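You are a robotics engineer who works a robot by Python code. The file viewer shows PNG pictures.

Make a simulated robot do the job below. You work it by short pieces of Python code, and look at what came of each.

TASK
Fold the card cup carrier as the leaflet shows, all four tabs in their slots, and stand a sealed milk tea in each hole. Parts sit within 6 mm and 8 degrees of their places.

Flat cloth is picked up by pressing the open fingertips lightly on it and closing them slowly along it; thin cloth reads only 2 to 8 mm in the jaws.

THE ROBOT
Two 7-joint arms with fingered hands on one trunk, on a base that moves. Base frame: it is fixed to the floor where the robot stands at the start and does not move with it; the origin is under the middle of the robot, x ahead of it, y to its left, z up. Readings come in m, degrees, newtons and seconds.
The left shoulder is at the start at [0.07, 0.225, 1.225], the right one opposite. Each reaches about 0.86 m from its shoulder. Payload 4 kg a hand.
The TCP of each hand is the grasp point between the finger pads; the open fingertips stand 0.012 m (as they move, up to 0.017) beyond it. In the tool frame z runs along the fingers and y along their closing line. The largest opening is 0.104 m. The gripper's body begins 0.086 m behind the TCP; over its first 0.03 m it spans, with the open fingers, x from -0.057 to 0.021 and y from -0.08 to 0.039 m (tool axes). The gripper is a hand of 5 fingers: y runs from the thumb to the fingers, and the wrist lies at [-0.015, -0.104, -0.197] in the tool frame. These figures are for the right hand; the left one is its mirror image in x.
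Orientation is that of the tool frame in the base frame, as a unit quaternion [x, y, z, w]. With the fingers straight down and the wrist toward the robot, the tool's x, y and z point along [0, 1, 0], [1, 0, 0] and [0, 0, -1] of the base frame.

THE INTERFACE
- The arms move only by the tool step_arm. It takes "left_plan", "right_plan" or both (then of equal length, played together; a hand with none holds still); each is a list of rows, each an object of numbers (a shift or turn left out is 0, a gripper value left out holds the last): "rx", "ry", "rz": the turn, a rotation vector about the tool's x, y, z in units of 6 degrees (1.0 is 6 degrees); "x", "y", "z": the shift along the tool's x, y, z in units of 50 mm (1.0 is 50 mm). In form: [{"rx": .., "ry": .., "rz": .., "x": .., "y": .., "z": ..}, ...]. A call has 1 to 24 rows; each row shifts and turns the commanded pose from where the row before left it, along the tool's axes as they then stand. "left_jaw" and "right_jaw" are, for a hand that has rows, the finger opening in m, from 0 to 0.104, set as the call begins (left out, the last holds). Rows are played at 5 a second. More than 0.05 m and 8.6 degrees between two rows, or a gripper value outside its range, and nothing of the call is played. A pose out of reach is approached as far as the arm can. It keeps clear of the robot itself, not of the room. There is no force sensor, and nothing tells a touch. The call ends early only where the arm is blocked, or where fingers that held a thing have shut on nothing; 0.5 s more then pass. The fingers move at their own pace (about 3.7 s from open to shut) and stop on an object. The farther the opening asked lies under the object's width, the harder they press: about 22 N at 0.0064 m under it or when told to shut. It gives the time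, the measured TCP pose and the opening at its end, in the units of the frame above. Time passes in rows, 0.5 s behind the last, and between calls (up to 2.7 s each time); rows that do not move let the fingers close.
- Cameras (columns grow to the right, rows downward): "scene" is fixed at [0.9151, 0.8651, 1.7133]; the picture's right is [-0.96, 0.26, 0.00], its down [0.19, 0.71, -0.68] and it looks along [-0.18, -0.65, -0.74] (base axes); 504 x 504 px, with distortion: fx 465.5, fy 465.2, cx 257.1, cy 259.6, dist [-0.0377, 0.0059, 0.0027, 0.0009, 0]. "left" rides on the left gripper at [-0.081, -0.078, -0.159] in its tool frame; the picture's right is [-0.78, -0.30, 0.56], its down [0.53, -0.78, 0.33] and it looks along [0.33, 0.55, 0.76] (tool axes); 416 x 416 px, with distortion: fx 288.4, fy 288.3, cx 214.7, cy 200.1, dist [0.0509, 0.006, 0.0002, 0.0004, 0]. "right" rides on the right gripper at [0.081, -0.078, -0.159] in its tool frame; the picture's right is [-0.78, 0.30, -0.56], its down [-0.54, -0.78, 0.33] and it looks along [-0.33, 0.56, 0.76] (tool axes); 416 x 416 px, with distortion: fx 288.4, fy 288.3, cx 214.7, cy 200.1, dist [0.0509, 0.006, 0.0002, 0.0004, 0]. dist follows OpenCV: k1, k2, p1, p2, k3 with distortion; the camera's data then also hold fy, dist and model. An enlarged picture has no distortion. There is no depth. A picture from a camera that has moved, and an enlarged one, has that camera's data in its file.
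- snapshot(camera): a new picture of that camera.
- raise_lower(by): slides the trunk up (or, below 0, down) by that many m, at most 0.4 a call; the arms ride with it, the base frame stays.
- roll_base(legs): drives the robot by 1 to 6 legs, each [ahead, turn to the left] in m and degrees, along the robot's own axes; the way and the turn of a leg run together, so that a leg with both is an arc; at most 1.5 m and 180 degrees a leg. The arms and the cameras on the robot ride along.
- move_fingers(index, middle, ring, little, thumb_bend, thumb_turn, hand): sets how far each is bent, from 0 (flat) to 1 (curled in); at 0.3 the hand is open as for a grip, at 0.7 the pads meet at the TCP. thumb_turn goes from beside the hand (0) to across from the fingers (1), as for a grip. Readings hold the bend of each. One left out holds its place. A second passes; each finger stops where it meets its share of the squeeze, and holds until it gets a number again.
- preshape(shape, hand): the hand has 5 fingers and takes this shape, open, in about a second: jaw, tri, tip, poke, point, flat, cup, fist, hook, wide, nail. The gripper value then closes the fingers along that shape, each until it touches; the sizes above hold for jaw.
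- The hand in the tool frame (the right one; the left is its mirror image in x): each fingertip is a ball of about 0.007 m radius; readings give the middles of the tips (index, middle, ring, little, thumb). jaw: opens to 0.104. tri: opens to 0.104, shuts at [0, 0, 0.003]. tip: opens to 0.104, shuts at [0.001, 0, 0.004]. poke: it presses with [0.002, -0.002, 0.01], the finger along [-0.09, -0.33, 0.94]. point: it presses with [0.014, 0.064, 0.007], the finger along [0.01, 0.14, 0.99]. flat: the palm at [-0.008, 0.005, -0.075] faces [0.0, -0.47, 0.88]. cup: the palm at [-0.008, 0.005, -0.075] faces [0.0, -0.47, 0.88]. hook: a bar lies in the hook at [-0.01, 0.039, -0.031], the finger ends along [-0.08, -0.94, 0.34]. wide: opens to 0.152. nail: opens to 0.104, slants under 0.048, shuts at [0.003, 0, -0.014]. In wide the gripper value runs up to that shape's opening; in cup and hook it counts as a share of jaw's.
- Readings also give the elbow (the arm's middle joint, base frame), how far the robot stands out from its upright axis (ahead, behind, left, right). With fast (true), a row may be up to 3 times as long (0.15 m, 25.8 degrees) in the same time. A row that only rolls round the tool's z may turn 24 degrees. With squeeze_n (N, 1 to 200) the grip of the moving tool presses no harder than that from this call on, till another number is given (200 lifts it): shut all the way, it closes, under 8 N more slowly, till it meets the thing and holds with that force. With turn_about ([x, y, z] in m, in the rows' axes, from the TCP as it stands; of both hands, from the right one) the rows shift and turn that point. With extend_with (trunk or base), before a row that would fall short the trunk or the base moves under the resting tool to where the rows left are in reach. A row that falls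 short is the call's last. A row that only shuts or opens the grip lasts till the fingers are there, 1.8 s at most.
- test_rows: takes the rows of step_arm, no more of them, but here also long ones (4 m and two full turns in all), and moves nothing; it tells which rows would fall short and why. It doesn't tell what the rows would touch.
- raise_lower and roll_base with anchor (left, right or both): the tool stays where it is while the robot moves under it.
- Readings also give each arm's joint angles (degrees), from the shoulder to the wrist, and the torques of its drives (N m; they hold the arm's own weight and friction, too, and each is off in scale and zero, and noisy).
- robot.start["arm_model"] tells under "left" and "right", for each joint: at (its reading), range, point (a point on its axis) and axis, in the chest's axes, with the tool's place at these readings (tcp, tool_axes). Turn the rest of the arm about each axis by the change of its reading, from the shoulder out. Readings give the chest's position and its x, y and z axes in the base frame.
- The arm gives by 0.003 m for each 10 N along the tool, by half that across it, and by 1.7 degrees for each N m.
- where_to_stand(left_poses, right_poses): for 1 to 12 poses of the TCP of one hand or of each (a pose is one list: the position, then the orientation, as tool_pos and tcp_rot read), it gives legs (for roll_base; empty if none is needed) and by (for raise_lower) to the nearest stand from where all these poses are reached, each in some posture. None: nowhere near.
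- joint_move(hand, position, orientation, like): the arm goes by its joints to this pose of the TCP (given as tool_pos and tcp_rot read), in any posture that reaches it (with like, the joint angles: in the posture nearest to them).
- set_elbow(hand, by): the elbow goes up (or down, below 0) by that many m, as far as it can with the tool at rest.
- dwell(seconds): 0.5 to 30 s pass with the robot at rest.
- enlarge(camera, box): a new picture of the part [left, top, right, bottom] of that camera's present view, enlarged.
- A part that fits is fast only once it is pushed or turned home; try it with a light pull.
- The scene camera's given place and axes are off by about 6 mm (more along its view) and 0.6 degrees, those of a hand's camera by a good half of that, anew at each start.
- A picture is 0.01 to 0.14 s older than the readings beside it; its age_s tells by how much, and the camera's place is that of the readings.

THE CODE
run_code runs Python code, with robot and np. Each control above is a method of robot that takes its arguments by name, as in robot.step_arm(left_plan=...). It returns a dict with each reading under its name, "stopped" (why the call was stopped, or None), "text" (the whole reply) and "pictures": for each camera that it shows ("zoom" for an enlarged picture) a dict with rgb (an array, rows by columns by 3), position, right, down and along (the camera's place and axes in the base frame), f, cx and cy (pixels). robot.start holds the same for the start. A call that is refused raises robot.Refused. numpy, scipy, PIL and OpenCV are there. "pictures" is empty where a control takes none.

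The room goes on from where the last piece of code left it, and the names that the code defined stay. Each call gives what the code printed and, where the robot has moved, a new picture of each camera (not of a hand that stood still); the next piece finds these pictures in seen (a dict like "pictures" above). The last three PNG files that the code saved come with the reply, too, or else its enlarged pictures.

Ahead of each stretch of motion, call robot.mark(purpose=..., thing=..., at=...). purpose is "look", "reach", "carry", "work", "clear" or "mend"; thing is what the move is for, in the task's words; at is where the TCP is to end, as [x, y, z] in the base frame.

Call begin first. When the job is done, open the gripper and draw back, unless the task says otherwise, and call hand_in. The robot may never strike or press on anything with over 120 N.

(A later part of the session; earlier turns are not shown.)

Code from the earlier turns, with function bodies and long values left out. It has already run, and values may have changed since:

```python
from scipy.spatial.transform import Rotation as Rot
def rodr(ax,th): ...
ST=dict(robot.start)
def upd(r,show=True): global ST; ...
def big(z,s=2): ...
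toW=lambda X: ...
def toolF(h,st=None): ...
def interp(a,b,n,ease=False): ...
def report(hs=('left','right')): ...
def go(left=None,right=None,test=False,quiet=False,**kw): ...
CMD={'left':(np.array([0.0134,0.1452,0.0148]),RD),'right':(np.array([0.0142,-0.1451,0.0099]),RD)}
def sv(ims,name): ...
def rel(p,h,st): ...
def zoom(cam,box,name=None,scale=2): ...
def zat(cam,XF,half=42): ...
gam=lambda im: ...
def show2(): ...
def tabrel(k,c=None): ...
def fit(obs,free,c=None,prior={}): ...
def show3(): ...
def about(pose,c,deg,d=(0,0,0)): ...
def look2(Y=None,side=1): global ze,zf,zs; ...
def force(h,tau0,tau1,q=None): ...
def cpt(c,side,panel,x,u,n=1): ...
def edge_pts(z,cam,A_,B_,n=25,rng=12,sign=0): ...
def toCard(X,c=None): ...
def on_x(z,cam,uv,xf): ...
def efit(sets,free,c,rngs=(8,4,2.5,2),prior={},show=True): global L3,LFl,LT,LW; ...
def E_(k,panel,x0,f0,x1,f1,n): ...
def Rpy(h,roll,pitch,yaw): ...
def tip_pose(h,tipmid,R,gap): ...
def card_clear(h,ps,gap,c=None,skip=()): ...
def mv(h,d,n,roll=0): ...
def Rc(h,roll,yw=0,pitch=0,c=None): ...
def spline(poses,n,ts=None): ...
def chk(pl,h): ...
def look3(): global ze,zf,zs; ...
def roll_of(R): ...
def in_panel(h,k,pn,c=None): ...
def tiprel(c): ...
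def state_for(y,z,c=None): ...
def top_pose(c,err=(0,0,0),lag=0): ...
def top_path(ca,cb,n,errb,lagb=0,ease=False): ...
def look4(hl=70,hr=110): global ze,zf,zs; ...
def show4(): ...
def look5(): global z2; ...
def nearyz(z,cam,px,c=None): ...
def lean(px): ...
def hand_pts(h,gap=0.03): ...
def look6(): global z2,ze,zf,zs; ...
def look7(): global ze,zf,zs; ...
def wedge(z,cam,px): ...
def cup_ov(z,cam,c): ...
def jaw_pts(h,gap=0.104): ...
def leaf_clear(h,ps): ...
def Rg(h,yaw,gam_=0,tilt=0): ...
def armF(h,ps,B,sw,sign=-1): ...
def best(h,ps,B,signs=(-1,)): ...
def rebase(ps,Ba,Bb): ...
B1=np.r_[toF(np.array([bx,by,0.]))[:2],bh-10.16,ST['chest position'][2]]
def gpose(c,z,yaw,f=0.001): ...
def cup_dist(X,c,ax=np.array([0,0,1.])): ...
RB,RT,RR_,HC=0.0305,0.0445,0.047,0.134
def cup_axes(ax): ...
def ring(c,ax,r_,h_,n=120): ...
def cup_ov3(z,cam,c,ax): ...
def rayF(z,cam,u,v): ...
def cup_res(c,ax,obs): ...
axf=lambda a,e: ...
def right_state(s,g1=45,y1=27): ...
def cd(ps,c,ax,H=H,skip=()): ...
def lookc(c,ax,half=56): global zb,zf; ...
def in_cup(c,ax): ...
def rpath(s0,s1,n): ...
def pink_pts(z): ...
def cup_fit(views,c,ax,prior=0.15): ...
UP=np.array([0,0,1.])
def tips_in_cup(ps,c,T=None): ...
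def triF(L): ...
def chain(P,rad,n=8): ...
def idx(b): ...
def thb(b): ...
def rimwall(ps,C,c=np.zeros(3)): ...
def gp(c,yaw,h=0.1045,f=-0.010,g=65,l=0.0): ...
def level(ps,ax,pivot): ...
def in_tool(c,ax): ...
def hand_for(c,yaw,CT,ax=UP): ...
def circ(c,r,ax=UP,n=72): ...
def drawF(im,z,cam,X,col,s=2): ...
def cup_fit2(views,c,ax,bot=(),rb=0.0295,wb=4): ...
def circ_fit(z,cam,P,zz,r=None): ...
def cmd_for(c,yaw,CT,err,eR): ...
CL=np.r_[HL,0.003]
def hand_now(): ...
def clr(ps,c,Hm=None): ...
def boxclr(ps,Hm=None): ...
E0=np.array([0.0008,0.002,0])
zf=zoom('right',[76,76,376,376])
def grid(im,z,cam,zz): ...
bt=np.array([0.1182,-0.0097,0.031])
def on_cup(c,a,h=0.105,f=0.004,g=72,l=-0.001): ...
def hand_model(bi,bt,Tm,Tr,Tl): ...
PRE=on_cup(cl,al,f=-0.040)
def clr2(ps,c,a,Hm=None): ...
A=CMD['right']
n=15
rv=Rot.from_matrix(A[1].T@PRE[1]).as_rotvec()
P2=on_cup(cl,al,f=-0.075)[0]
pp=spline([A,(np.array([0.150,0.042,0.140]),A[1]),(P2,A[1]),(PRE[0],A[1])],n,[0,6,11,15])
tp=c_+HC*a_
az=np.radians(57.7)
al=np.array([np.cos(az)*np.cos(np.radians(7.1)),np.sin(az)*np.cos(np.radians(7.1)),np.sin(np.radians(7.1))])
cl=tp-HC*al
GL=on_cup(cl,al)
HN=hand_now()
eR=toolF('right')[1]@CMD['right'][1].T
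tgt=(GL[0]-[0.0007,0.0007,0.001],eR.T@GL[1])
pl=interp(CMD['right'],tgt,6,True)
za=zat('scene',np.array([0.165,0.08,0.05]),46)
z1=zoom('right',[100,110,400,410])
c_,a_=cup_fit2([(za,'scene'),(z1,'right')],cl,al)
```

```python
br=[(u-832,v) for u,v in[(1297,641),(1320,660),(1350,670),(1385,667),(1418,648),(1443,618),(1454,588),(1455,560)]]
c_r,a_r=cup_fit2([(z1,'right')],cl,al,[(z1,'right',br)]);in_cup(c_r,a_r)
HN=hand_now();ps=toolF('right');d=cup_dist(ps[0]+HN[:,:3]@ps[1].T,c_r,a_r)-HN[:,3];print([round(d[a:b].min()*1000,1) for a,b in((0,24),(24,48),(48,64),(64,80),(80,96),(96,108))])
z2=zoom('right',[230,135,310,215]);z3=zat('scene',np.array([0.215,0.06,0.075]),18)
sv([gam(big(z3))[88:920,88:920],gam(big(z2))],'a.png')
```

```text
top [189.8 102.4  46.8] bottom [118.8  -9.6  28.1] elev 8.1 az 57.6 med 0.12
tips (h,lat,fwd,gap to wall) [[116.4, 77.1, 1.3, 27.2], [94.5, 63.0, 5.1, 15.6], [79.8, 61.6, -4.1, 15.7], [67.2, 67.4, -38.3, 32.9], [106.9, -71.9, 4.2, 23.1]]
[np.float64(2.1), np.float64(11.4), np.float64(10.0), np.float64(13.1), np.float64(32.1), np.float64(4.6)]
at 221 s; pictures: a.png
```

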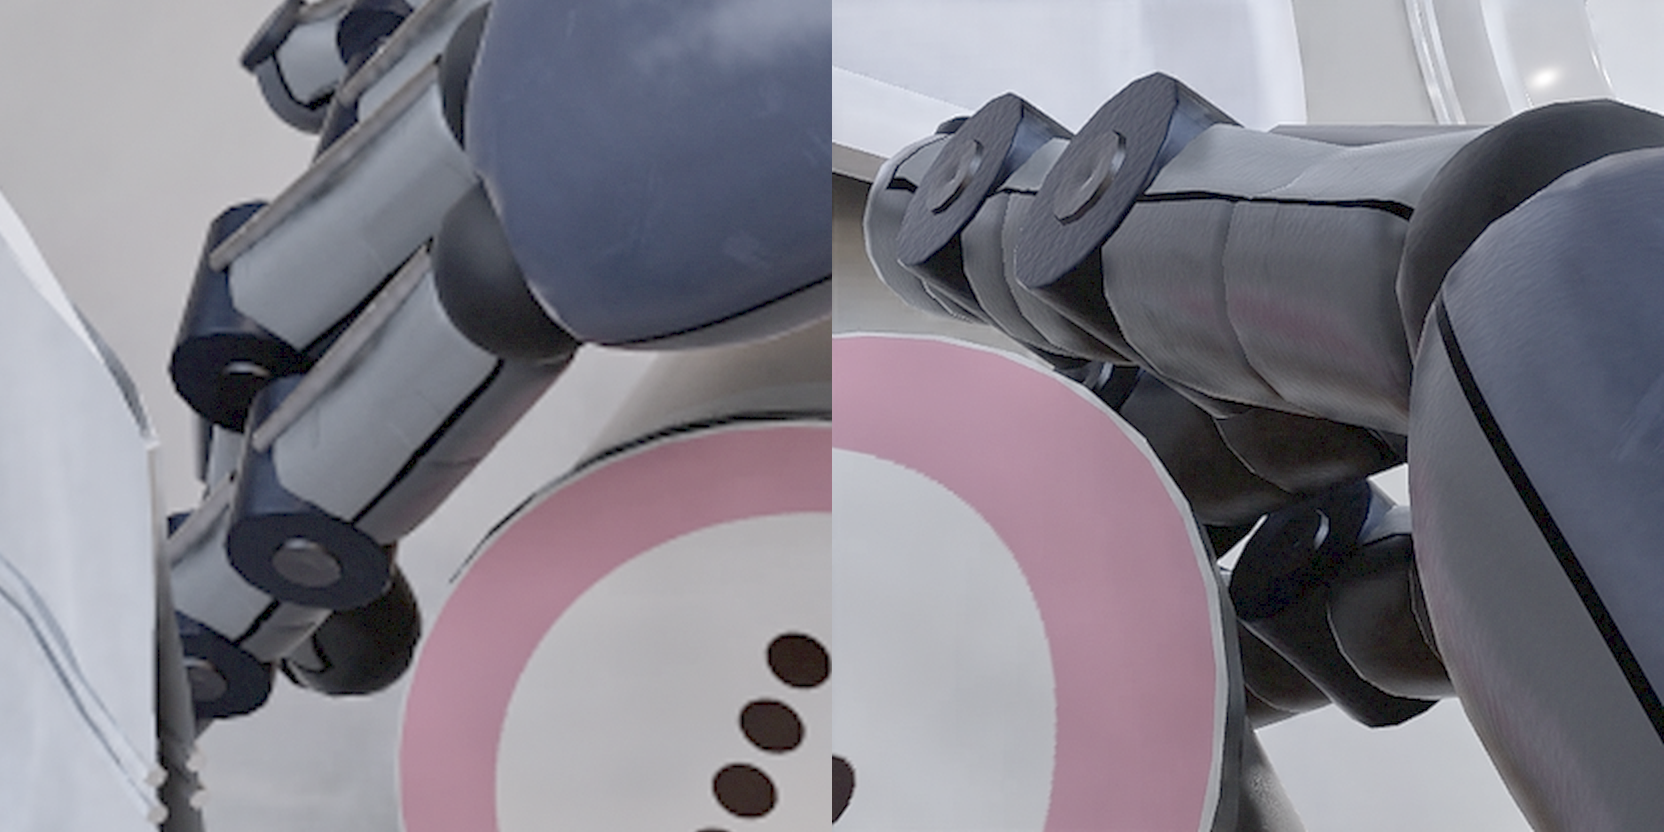

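```python
r=upd(robot.move_fingers(middle=.48,ring=.50,thumb_bend=.49,thumb_turn=1,hand='right'),False)
print(ST['right_bend'],ST['right_fingertips'])
r=upd(robot.dwell(seconds=0.8),False)
report(('right',));print(ST['right_fingertips'])
za=zat('scene',np.array([0.165,0.08,0.05]),46);z1=zoom('right',[100,110,400,410])
c_r,a_r=cup_fit2([(z1,'right')],c_r,a_r);in_cup(c_r,a_r)
sv([gam(cup_ov3(za,'scene',cl,al))[88:920,88:920],gam(cup_ov3(z1,'right',c_r,a_r))],'a.png')
```

```text
[0.14, 0.43, 0.43, 0.07, 0.37, 0.98] [[0.0086, 0.0801, -0.0079], [-0.0107, 0.0414, 0.0054], [-0.0282, 0.0411, 0.0035], [-0.0512, 0.0705, -0.0312], [-0.0021, -0.0501, 0.0032]]
right pos [172.1  80.9  37.2] err [ 0.9  2.7 -2.3] rot err [-0.   0.4  0. ] gap 0.1156 bend [0.14, 0.43, 0.45, 0.06, 0.4, 1.0]
   q [-41.8, 47.3, 51.3, 80.2, 22.7, -74.5, 58.9] tau [-1.83, 11.72, 10.12, 2.25, -0.96, 0.21, -0.11]
   tips [[244.9, 46.1, 43.0], [199.6, 48.3, 33.5], [191.0, 36.3, 40.8], [208.8, 5.3, 77.0], [127.4, 103.7, 37.3]]
chest z 1.2942 clock 223.5
[[0.0086, 0.0801, -0.0079], [-0.0117, 0.0407, 0.0059], [-0.0276, 0.04, 0.0017], [-0.0508, 0.0716, -0.0307], [-0.0049, -0.0499, 0.001]]
top [183.6 105.7  47.2] bottom [113.9  -7.3  29.2] elev 7.7 az 58.3 med 0.11
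tips (h,lat,fwd,gap to wall) [[115.1, 83.5, 1.6, 33.8], [92.1, 43.7, 8.1, -2.9], [78.4, 42.8, -1.0, -3.1], [66.4, 74.2, -39.2, 39.3], [101.8, -46.7, 5.7, -1.3]]
at 223 s; pictures: scene, right, a.png
```

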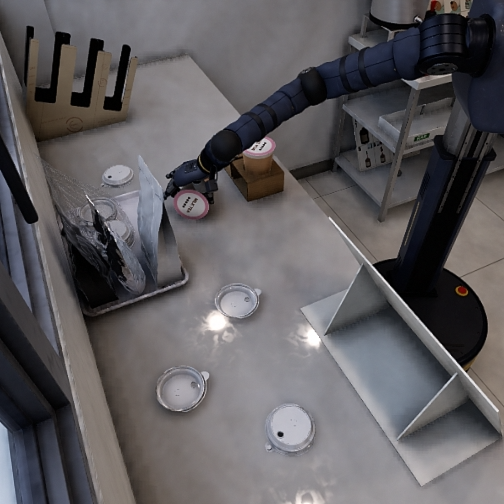

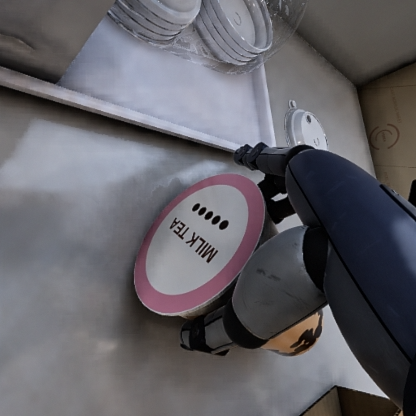

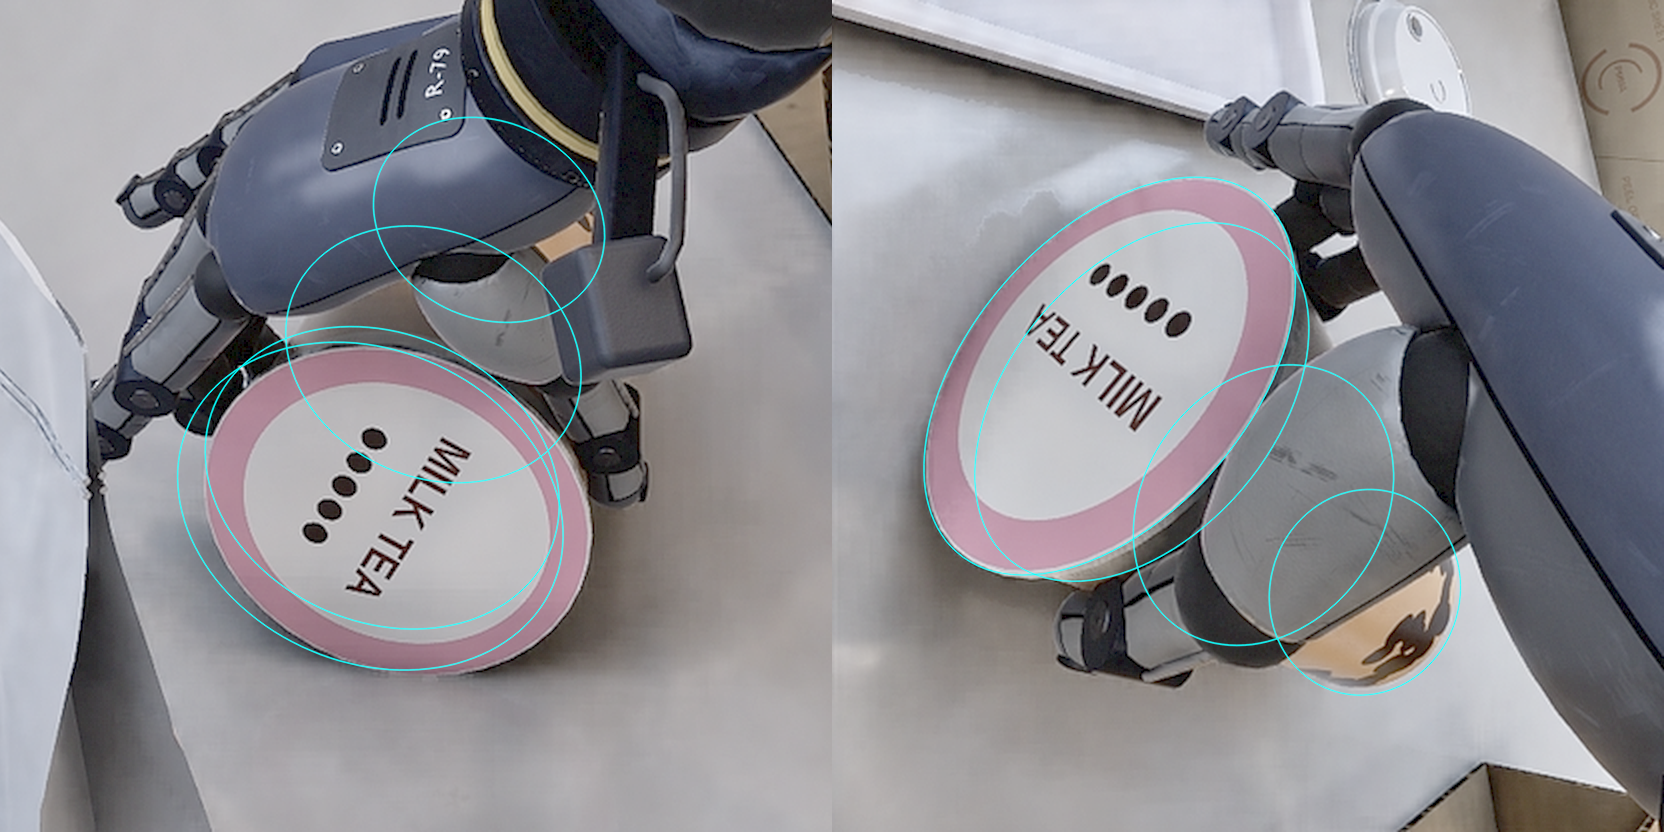

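```python
az=np.arctan2(a_r[1],a_r[0]);fw=np.array([np.cos(az),np.sin(az),0]);la=np.cross(fw,UP)
PV=c_r+0.0295*(np.sin(np.radians(7.3))*fw-np.cos(np.radians(7.3))*UP);print(PV)
P0=toolF('right');C0=CMD['right'];CT=in_tool(c_r,a_r);e0=P0[0]-C0[0];eR=P0[1]@C0[1].T;e1=np.array([0.0008,0.002,0.0])
TOT=90-np.degrees(np.arcsin(a_r[2]))
def arc(th):
    Q=rodr(la,np.radians(th));s=min(1,th/30);return (PV+Q@(P0[0]-PV)-(e0*(1-s)+e1*s),eR.T@Q@P0[1])
HN=hand_now()
for th in np.linspace(0,TOT,9):
    ps=arc(th);print(round(th),(ps[0]*1000).round(),(ps[1]@CT[1]).round(2),clr(ps,CL),boxclr(ps),best('right',ps,B1))
r=go(right=[arc(t) for t in np.linspace(0,TOT,13)[1:]],test=True)
pl=[arc(t) for t in(1.5,4.5,9,14,18)]
r=go(right=pl,quiet=True)
report(('right',));print(ST['right_fingertips'])
p,R=toolF('right');Cg=p+R@CT[0];ag=R@CT[1];print(Cg,ag,np.degrees(np.arcsin(ag[2])))
lookc(Cg,ag,52);cc,aa=cup_fit2([(zf,'right')],Cg,ag);in_cup(cc,aa)
```

```text
[ 0.1158 -0.0041 -0.0001]
0 [171.  78.  39.] [0.52 0.84 0.14] 91 99 [(36, 45, 305, 81)]
10 [167.  71.  56.] [0.5  0.81 0.31] 74 95 [(38, 30, 332, 86)]
21 [161.  62.  71.] [0.46 0.75 0.48] 61 89 [(42, 30, 366, 88)]
31 [154.  50.  84.] [0.41 0.67 0.63] 52 83 [(40, 30, 396, 89)]
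41 [145.  37.  95.] [0.34 0.56 0.76] 47 78 [(38, 30, 419, 87)]
51 [136.  22. 103.] [0.26 0.44 0.86] 46 72 [(36, 30, 432, 84)]
62 [126.   5. 107.] [0.18 0.3  0.94] 50 62 [(35, 30, 440, 78)]
72 [116. -11. 108.] [0.09 0.15 0.98] 59 41 [(35, 30, 445, 70)]
82 [106. -28. 106.] [-0.01 -0.    1.  ] 62 18 [(34, 30, 447, 60)]
every row is in reach
right fingertips at the last pose, as now bent (base frame): [[0.859, -0.245, 0.976], [0.825, -0.225, 0.952], [0.821, -0.233, 0.938], [0.836, -0.281, 0.926], [0.74, -0.194, 0.961]]
right pos [164.5  68.1  68.4] err [1.9 3.5 0.6] rot err [0.1 0.3 0.3] gap 0.1073 bend [0.14, 0.47, 0.48, 0.06, 0.42, 0.99]
   q [-45.5, 36.8, 66.4, 87.6, 31.7, -65.2, 53.4] tau [-3.91, 9.13, 8.22, 2.39, -0.37, 0.41, -0.03]
   tips [[236.3, 31.6, 76.6], [189.2, 40.4, 61.7], [178.8, 26.3, 64.3], [196.2, -16.1, 92.2], [127.8, 88.7, 64.7]]
chest z 1.2943 clock 225.1
[[0.0086, 0.0801, -0.0079], [-0.0109, 0.0357, 0.0051], [-0.0279, 0.0344, 0.0004], [-0.0508, 0.0716, -0.0307], [-0.0027, -0.042, 0.0037]]
[ 0.1107 -0.0138  0.0279] [0.4689 0.768  0.4363] 25.867346669825313
top [145.7 116.6 179.6] bottom [ 83.   14.2 120. ] elev 26.4 az 58.5 med 1.63
tips (h,lat,fwd,gap to wall) [[65.7, 121.7, 81.0, 101.7], [43.7, 77.0, 86.8, 73.8], [29.3, 75.4, 76.7, 66.9], [17.5, 112.4, 39.7, 79.9], [53.2, -0.6, 88.2, 45.0]]
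at 225 s; pictures: scene, right, a.png
```

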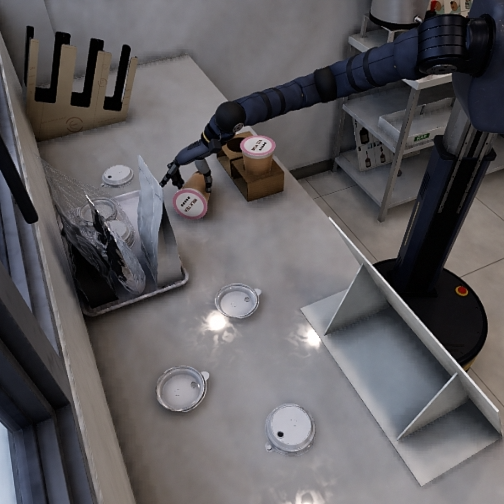

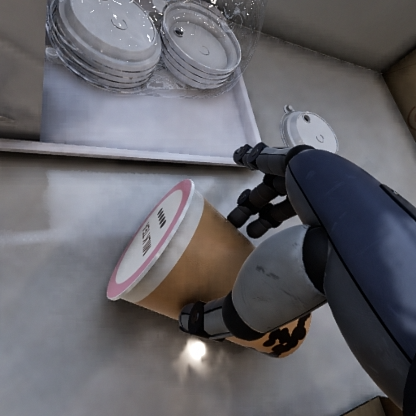

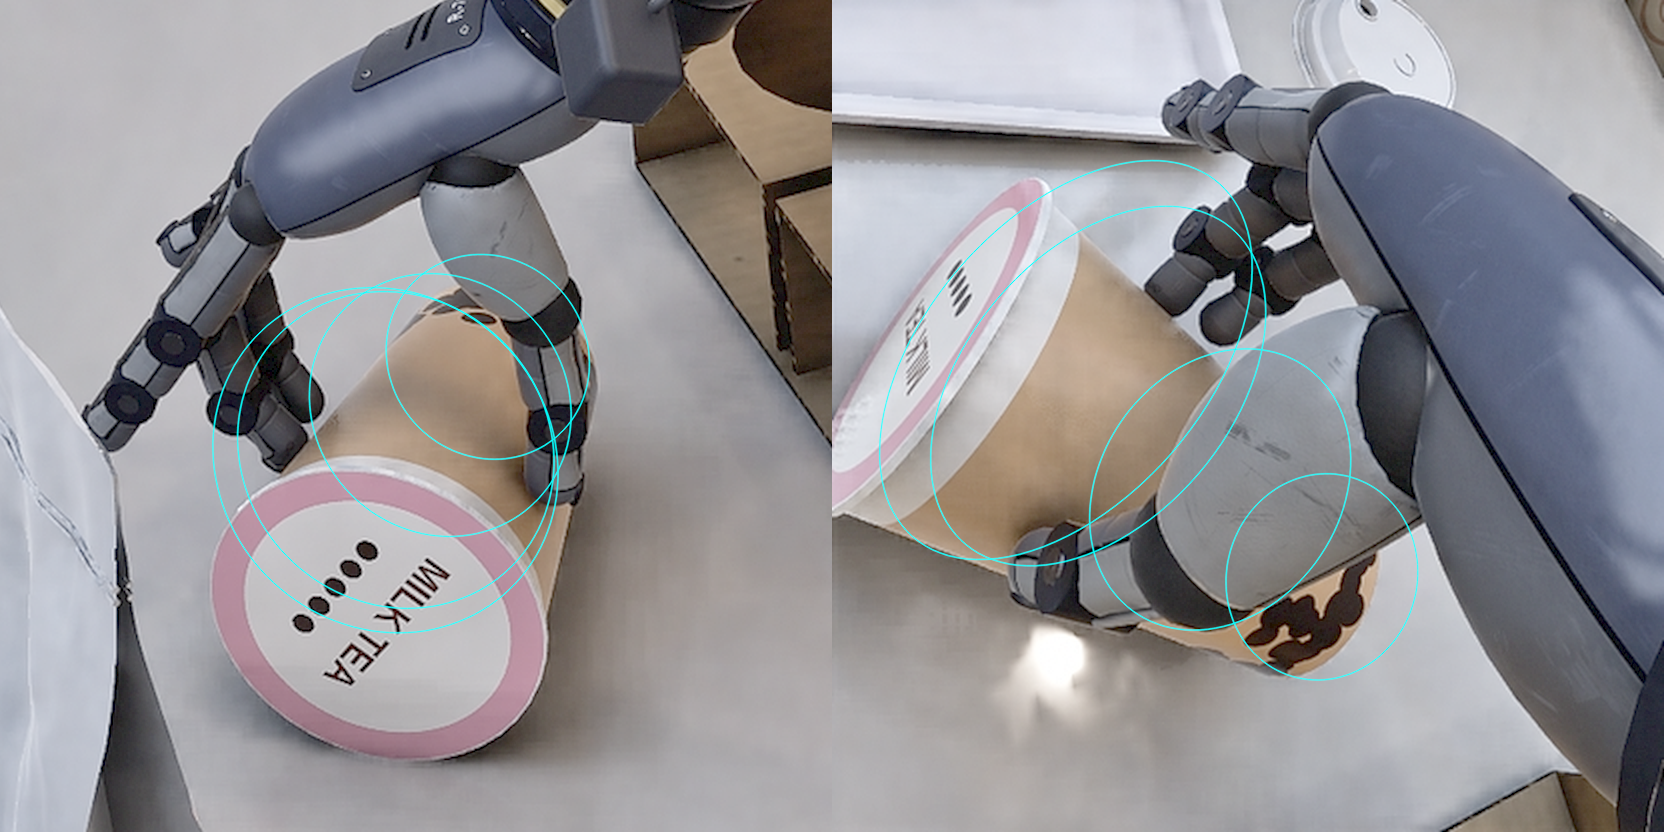

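```python
za=zat('scene',np.array([0.165,0.08,0.05]),46);z1=zoom('right',[70,110,370,410])
c_s,a_s=cup_fit2([(za,'scene'),(z1,'right')],c_r,a_r);c_r2,a_r2=cup_fit2([(z1,'right')],c_s,a_s);in_cup(c_s,a_s)
sv([gam(cup_ov3(za,'scene',c_s,a_s))[88:920,88:920],gam(cup_ov3(z1,'right',c_s,a_s))],'a.png')
import linecache,re
hits=[]
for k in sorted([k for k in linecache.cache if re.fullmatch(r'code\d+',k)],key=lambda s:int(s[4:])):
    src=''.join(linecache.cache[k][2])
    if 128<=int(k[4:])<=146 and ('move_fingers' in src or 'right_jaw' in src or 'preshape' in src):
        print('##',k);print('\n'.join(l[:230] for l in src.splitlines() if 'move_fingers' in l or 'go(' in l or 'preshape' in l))
```

```text
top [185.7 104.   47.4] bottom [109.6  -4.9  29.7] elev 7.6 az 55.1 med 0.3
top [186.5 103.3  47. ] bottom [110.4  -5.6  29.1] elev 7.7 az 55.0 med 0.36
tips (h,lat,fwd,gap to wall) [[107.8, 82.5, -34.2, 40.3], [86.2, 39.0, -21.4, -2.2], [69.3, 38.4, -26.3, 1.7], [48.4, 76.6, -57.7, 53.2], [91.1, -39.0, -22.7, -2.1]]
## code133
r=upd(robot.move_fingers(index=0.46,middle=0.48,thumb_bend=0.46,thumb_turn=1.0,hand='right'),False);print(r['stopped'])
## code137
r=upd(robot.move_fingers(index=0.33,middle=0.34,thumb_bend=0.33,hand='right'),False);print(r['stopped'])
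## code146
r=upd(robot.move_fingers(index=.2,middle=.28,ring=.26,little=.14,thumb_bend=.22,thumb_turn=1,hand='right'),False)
at 225 s; pictures: a.png
```

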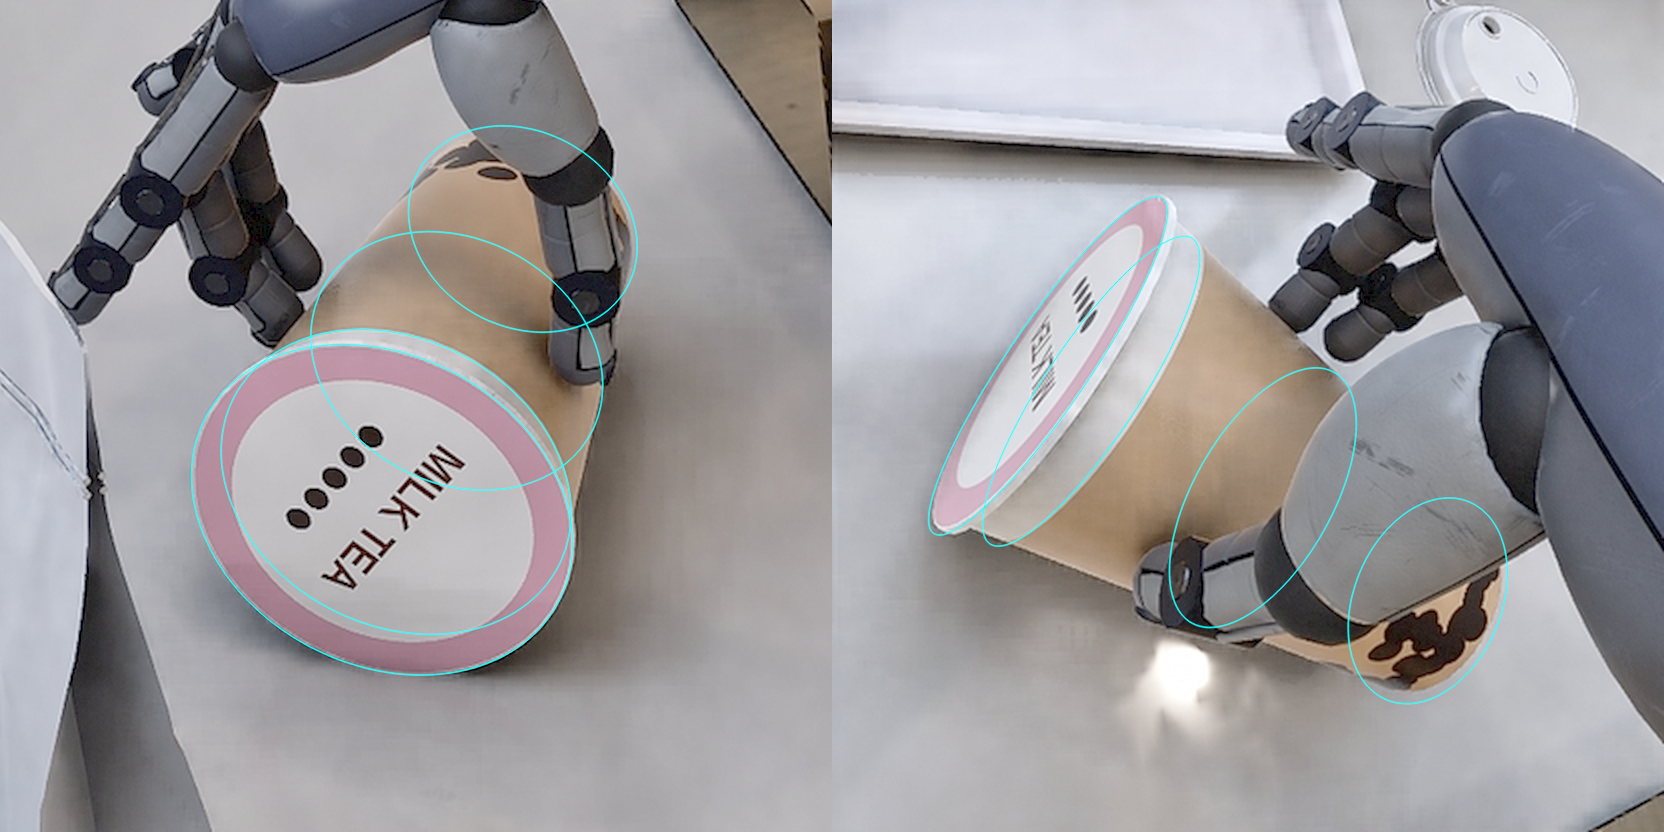

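```python
robot.mark(purpose='mend',thing='tipped sealed milk tea (grip anew)',at=toW(GL[0]).tolist())
r=upd(robot.move_fingers(middle=.31,ring=.32,thumb_bend=.24,thumb_turn=1,hand='right'),False)
print(ST['right_bend'],ST['right_fingertips'])
za=zat('scene',np.array([0.165,0.08,0.05]),46);z1=zoom('right',[70,110,370,410])
c_s,a_s=cup_fit2([(za,'scene'),(z1,'right')],c_s,a_s)
tp=c_s+HC*a_s;tp[2]=0.0475;az=np.arctan2(a_s[1],a_s[0]);el=np.radians(7.3);al=np.array([np.cos(az)*np.cos(el),np.sin(az)*np.cos(el),np.sin(el)]);cl=tp-HC*al
GL=on_cup(cl,al,h=0.1055,f=0.004,g=72,l=0.0);HN=hand_now()
tgt=(GL[0]-[0.0008,0.0028,-0.0012],GL[1])
pl=interp(CMD['right'],tgt,6,True);chk(pl,'right');cs_=[clr2(ps,cl,al) for ps in interp(toolF('right'),GL,6,True)];print(cs_)
```

```text
[0.14, 0.32, 0.32, 0.06, 0.23, 0.97] [[0.0086, 0.0801, -0.0079], [-0.0108, 0.0566, 0.0042], [-0.0275, 0.0559, 0.0001], [-0.0522, 0.0724, -0.032], [0.0012, -0.0649, 0.0]]
top [188.2 101.   47.1] bottom [111.2  -7.1  28.4] elev 8.0 az 54.5 med 0.24
right max step mm 0.0061 deg 3.7
[(11, 48), (10, 48), (9, 49), (8, 49), (7, 50), (6, 18)]
at 226 s; pictures: scene, right, 579_zoom.png, 580_zoom.png
```

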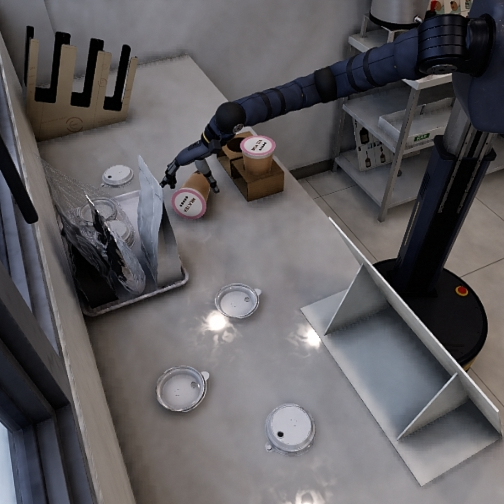

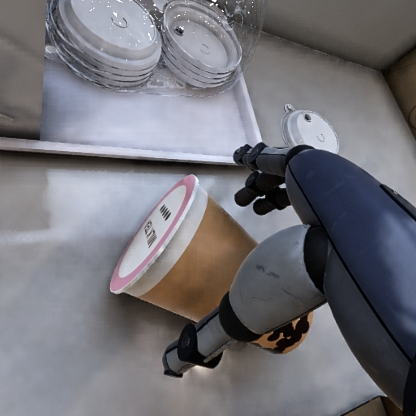

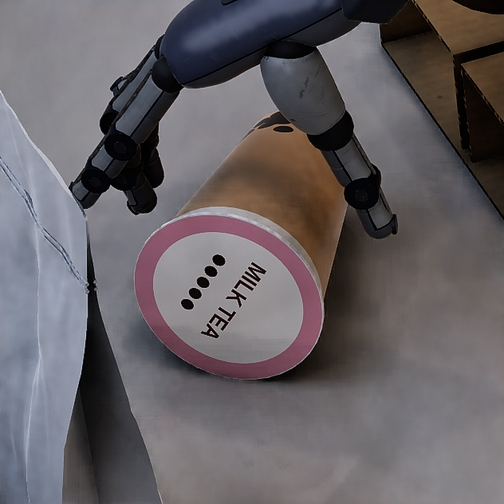

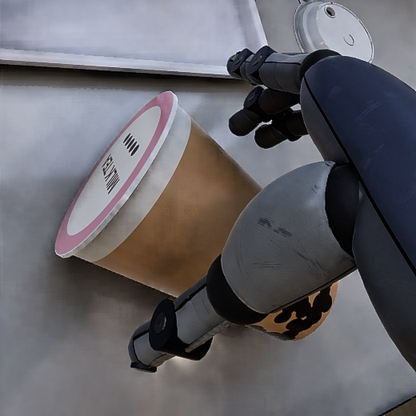

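```python
za=zat('scene',np.array([0.165,0.08,0.05]),46);z1=zoom('right',[70,110,370,410])
c_n,a_n=cup_fit2([(za,'scene'),(z1,'right')],c_s,a_s)
mvd=np.linalg.norm((c_n+HC*a_n)-(c_s+HC*a_s));print('moved',mvd)
if mvd<0.0012:
    r=go(right=pl,quiet=True,squeeze_n=18)
    report(('right',));print(ST['right_fingertips'])
    za=zat('scene',np.array([0.165,0.08,0.05]),46);z1=zoom('right',[100,110,400,410])
    c_s,a_s=cup_fit2([(za,'scene'),(z1,'right')],cl,al);c_r,a_r=cup_fit2([(z1,'right')],c_s,a_s);in_cup(c_r,a_r)
sv([gam(cup_ov3(za,'scene',cl,al))[88:920,88:920],gam(cup_ov3(z1,'right',cl,al))],'a.png')
```

```text
top [188.2 101.   47.1] bottom [111.2  -7.1  28.6] elev 7.9 az 54.5 med 0.26
moved 6.407256417469191e-05
right pos [171.2  78.7  41.1] err [-0.1  3.1 -0. ] rot err [0.3 0.2 0.2] gap 0.1295 bend [0.14, 0.31, 0.32, 0.0, 0.16, 0.97]
   q [-41.1, 47.5, 51.9, 79.6, 22.5, -76.0, 60.2] tau [-2.08, 10.98, 8.96, 1.79, -0.84, 0.14, -0.01]
   tips [[242.3, 40.4, 46.8], [212.3, 35.9, 38.7], [201.2, 24.3, 45.7], [208.1, -1.3, 85.6], [119.1, 115.0, 41.8]]
chest z 1.2943 clock 227.6
[[0.0086, 0.0801, -0.0079], [-0.0106, 0.0583, 0.0041], [-0.0275, 0.0559, 0.0001], [-0.0514, 0.0761, -0.0361], [-0.0005, -0.0635, -0.0003]]
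top [187.8 100.3  46.5] bottom [111.1  -7.8  26.8] elev 8.5 az 54.7 med 0.26
top [187.6 101.8  48.2] bottom [110.   -5.9  29.7] elev 7.9 az 54.2 med 0.14
tips (h,lat,fwd,gap to wall) [[116.2, 80.3, -1.6, 30.4], [94.0, 58.6, 3.7, 11.2], [79.3, 56.3, -5.4, 10.6], [68.2, 76.6, -47.4, 45.3], [104.2, -63.2, 2.7, 14.7]]
at 228 s; pictures: scene, right, a.png
```

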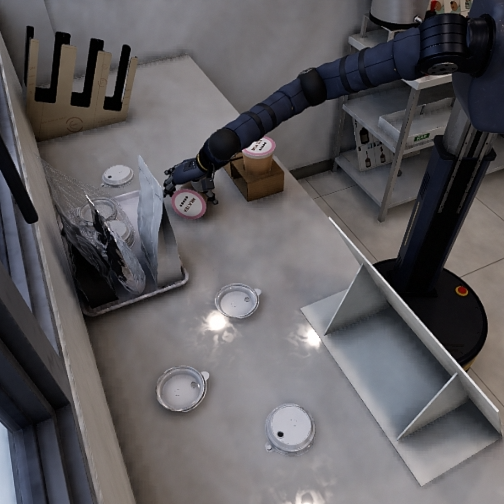

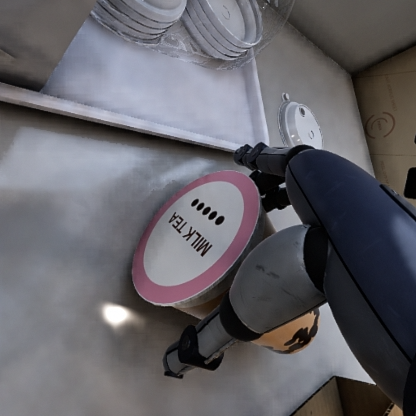

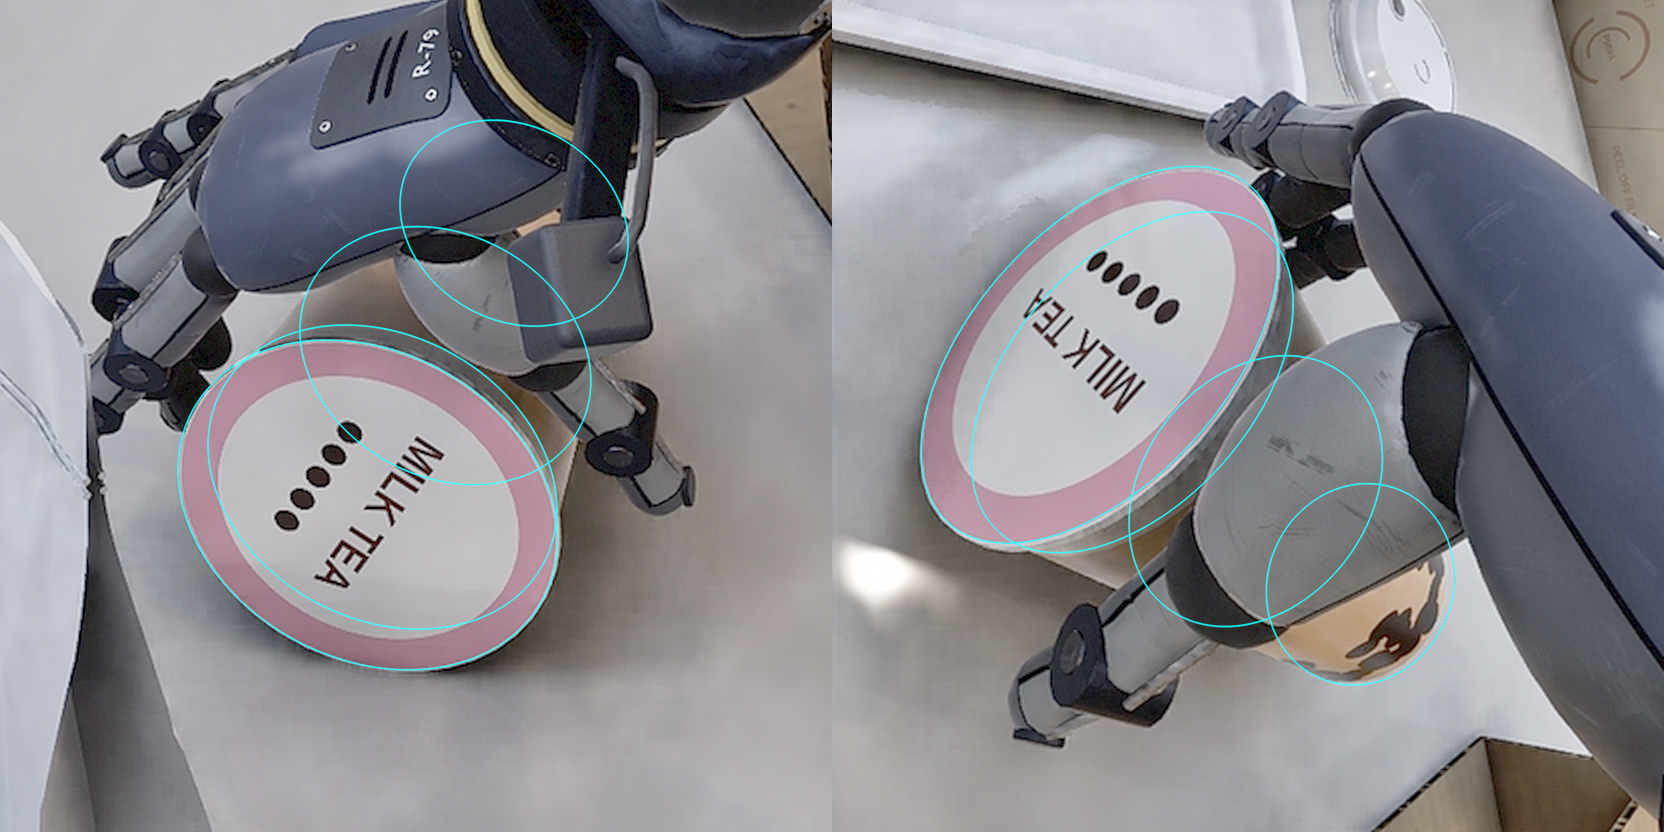

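```python
r=upd(robot.move_fingers(index=.2,middle=.445,ring=.45,thumb_bend=.33,thumb_turn=1,hand='right'),False)
print(ST['right_bend'],ST['right_fingertips'],ST['clock'])
r=upd(robot.move_fingers(thumb_bend=.52,hand='right'),False)
report(('right',));print(ST['right_fingertips'])
za=zat('scene',np.array([0.165,0.08,0.05]),46);z1=zoom('right',[100,110,400,410])
c_r,a_r=cup_fit2([(z1,'right')],c_r,a_r);in_cup(c_r,a_r)
sv([gam(cup_ov3(za,'scene',cl,al))[88:920,88:920],gam(cup_ov3(z1,'right',c_r,a_r))],'a.png')
```

```text
[0.21, 0.45, 0.45, 0.0, 0.33, 0.98] [[0.0082, 0.0721, -0.0036], [-0.01, 0.04, 0.0041], [-0.028, 0.0405, -0.0006], [-0.0514, 0.0761, -0.0361], [-0.0004, -0.0562, 0.002]] 228.9
right pos [172.5  78.1  42. ] err [1.2 2.5 0.9] rot err [0.4 0.2 0.2] gap 0.0971 bend [0.2, 0.38, 0.41, 0.0, 0.58, 0.99]
   q [-41.1, 47.5, 52.0, 79.5, 22.6, -76.0, 60.0] tau [-2.04, 11.86, 9.34, 1.51, -0.92, 0.58, -0.01]
   tips [[236.5, 43.7, 43.5], [205.4, 39.9, 40.0], [194.7, 29.2, 46.9], [209.6, -1.9, 86.3], [139.3, 99.5, 39.5]]
chest z 1.2943 clock 229.8
[[0.0082, 0.0721, -0.0036], [-0.0118, 0.0489, 0.0038], [-0.0277, 0.0463, -0.0002], [-0.0514, 0.0761, -0.0361], [-0.0012, -0.0394, 0.003]]
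top [194.6  98.   48.6] bottom [112.6  -6.4  30.5] elev 7.7 az 51.8 med 0.12
tips (h,lat,fwd,gap to wall) [[116.6, 66.5, 1.8, 16.6], [94.2, 44.4, 2.6, -3.1], [80.2, 42.5, -6.2, -3.1], [70.5, 72.8, -47.7, 42.0], [100.1, -44.3, 5.1, -3.6]]
at 230 s; pictures: scene, right, a.png
```

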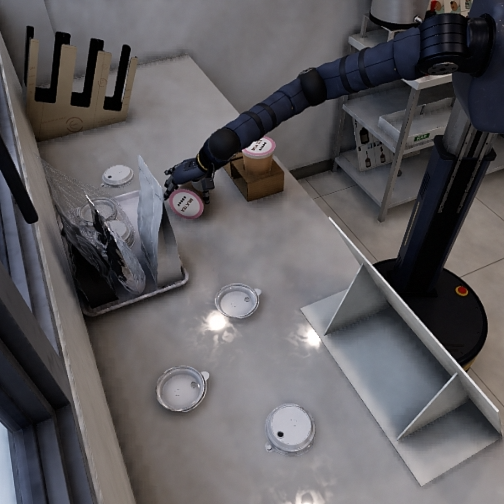

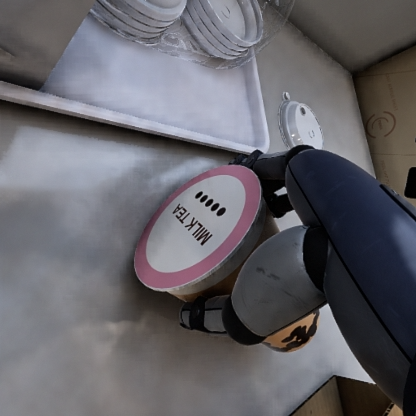

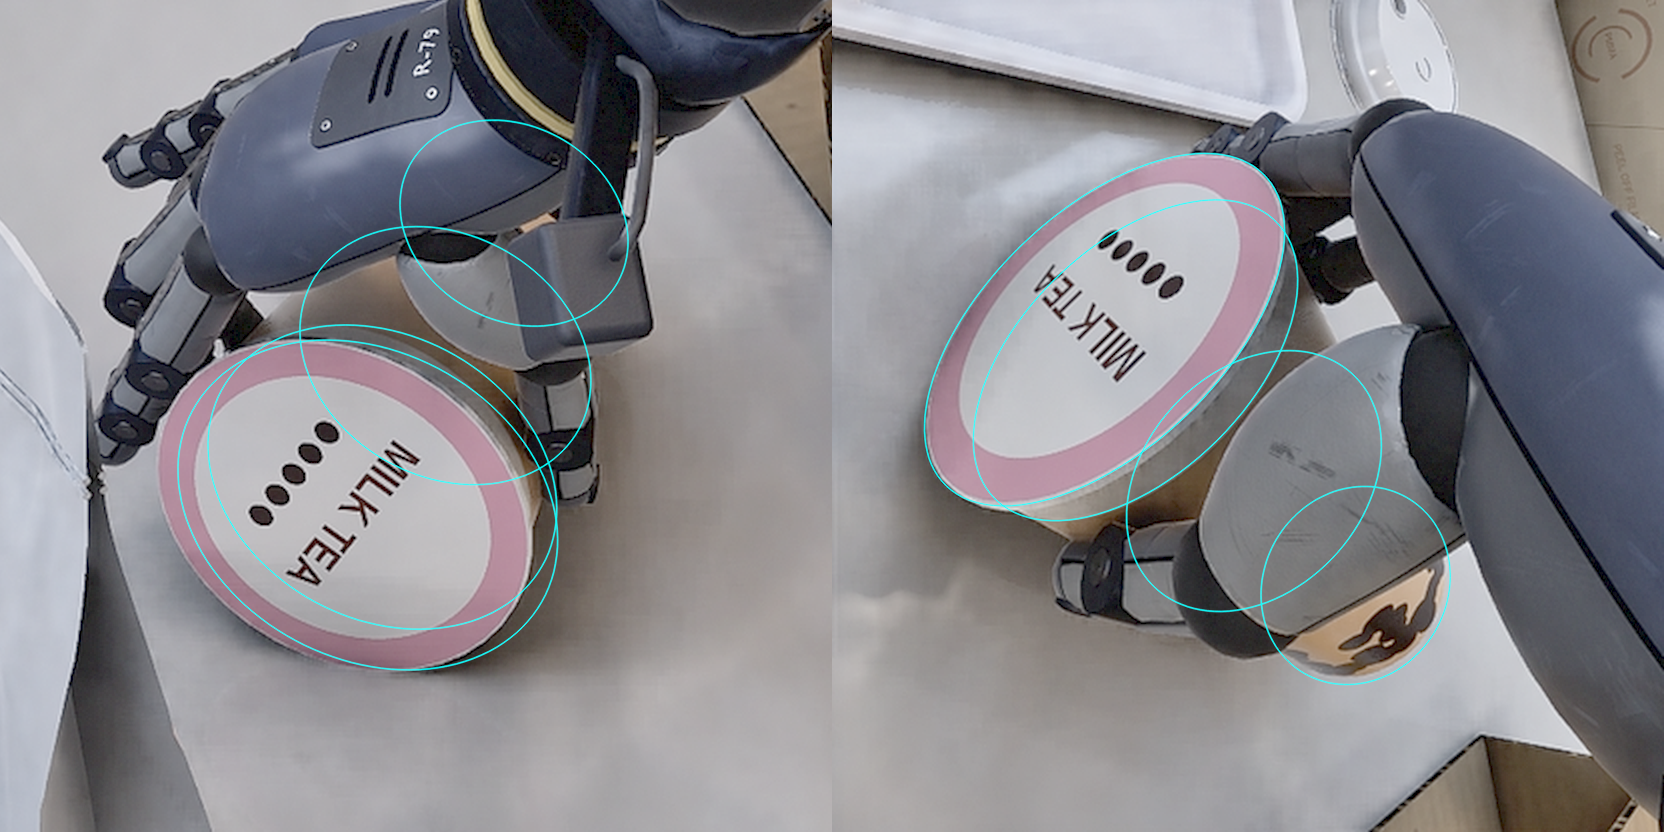

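```python
az=np.arctan2(a_r[1],a_r[0]);fw=np.array([np.cos(az),np.sin(az),0]);la=np.cross(fw,UP)
PV=c_r+0.0295*(np.sin(np.radians(7.3))*fw-np.cos(np.radians(7.3))*UP);print(PV)
P0=toolF('right');C0=CMD['right'];CT=in_tool(c_r,a_r);e0=P0[0]-C0[0];eR=P0[1]@C0[1].T;e1=np.array([0.0015,0.002,0.001])
TOT=90-np.degrees(np.arcsin(a_r[2]));HN=hand_now()
print([(clr(arc(t),CL),boxclr(arc(t))) for t in np.linspace(0,TOT,9)],best('right',arc(TOT),B1))
robot.mark(purpose='mend',thing='tipped sealed milk tea (stand it up)',at=toW(arc(TOT)[0]).tolist())
pl=[arc(t) for t in(1.2,4,8,13)]
r=go(right=pl,quiet=True)
report(('right',));print(ST['right_fingertips'])
p,R=toolF('right');Cg=p+R@CT[0];ag=R@CT[1];print(Cg,ag,np.degrees(np.arcsin(ag[2])))
lookc(Cg,ag,52);cc,aa=cup_fit2([(zf,'right')],Cg,ag);in_cup(cc,aa)
```

```text
[ 0.1149 -0.0035  0.0013]
[(93, 108), (74, 101), (58, 94), (46, 87), (38, 80), (32, 73), (32, 55), (42, 35), (54, 12)] [(37, 30, 439, 70)]
right pos [165.6  68.5  62.5] err [1.7 1.9 0. ] rot err [0.  0.  0.1] gap 0.0976 bend [0.19, 0.38, 0.41, 0.0, 0.57, 0.98]
   q [-45.4, 39.4, 62.6, 87.0, 26.7, -68.9, 59.2] tau [-3.97, 11.06, 11.0, 2.95, -0.88, 0.74, 0.03]
   tips [[230.4, 32.9, 67.9], [198.7, 29.2, 58.6], [186.1, 19.3, 62.7], [196.9, -18.4, 97.3], [134.9, 92.7, 57.7]]
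chest z 1.2938 clock 231.0
[[0.0086, 0.0735, -0.0042], [-0.0131, 0.0496, 0.0039], [-0.0283, 0.0451, -0.0008], [-0.0514, 0.0761, -0.0361], [0.0018, -0.0391, 0.0044]]
[ 0.1088 -0.0121  0.0284] [0.5784 0.7364 0.3509] 20.54308055094814
top [188.7  86.5  75.2] bottom [107.3  -9.4  28.9] elev 20.2 az 49.6 med 0.18
tips (h,lat,fwd,gap to wall) [[118.5, 66.5, 0.8, 16.3], [93.4, 44.7, 1.8, -2.8], [80.1, 41.3, -7.3, -4.1], [71.6, 73.2, -48.0, 42.3], [99.8, -44.9, 6.9, -2.7]]
at 231 s; pictures: scene, right, a.png
```

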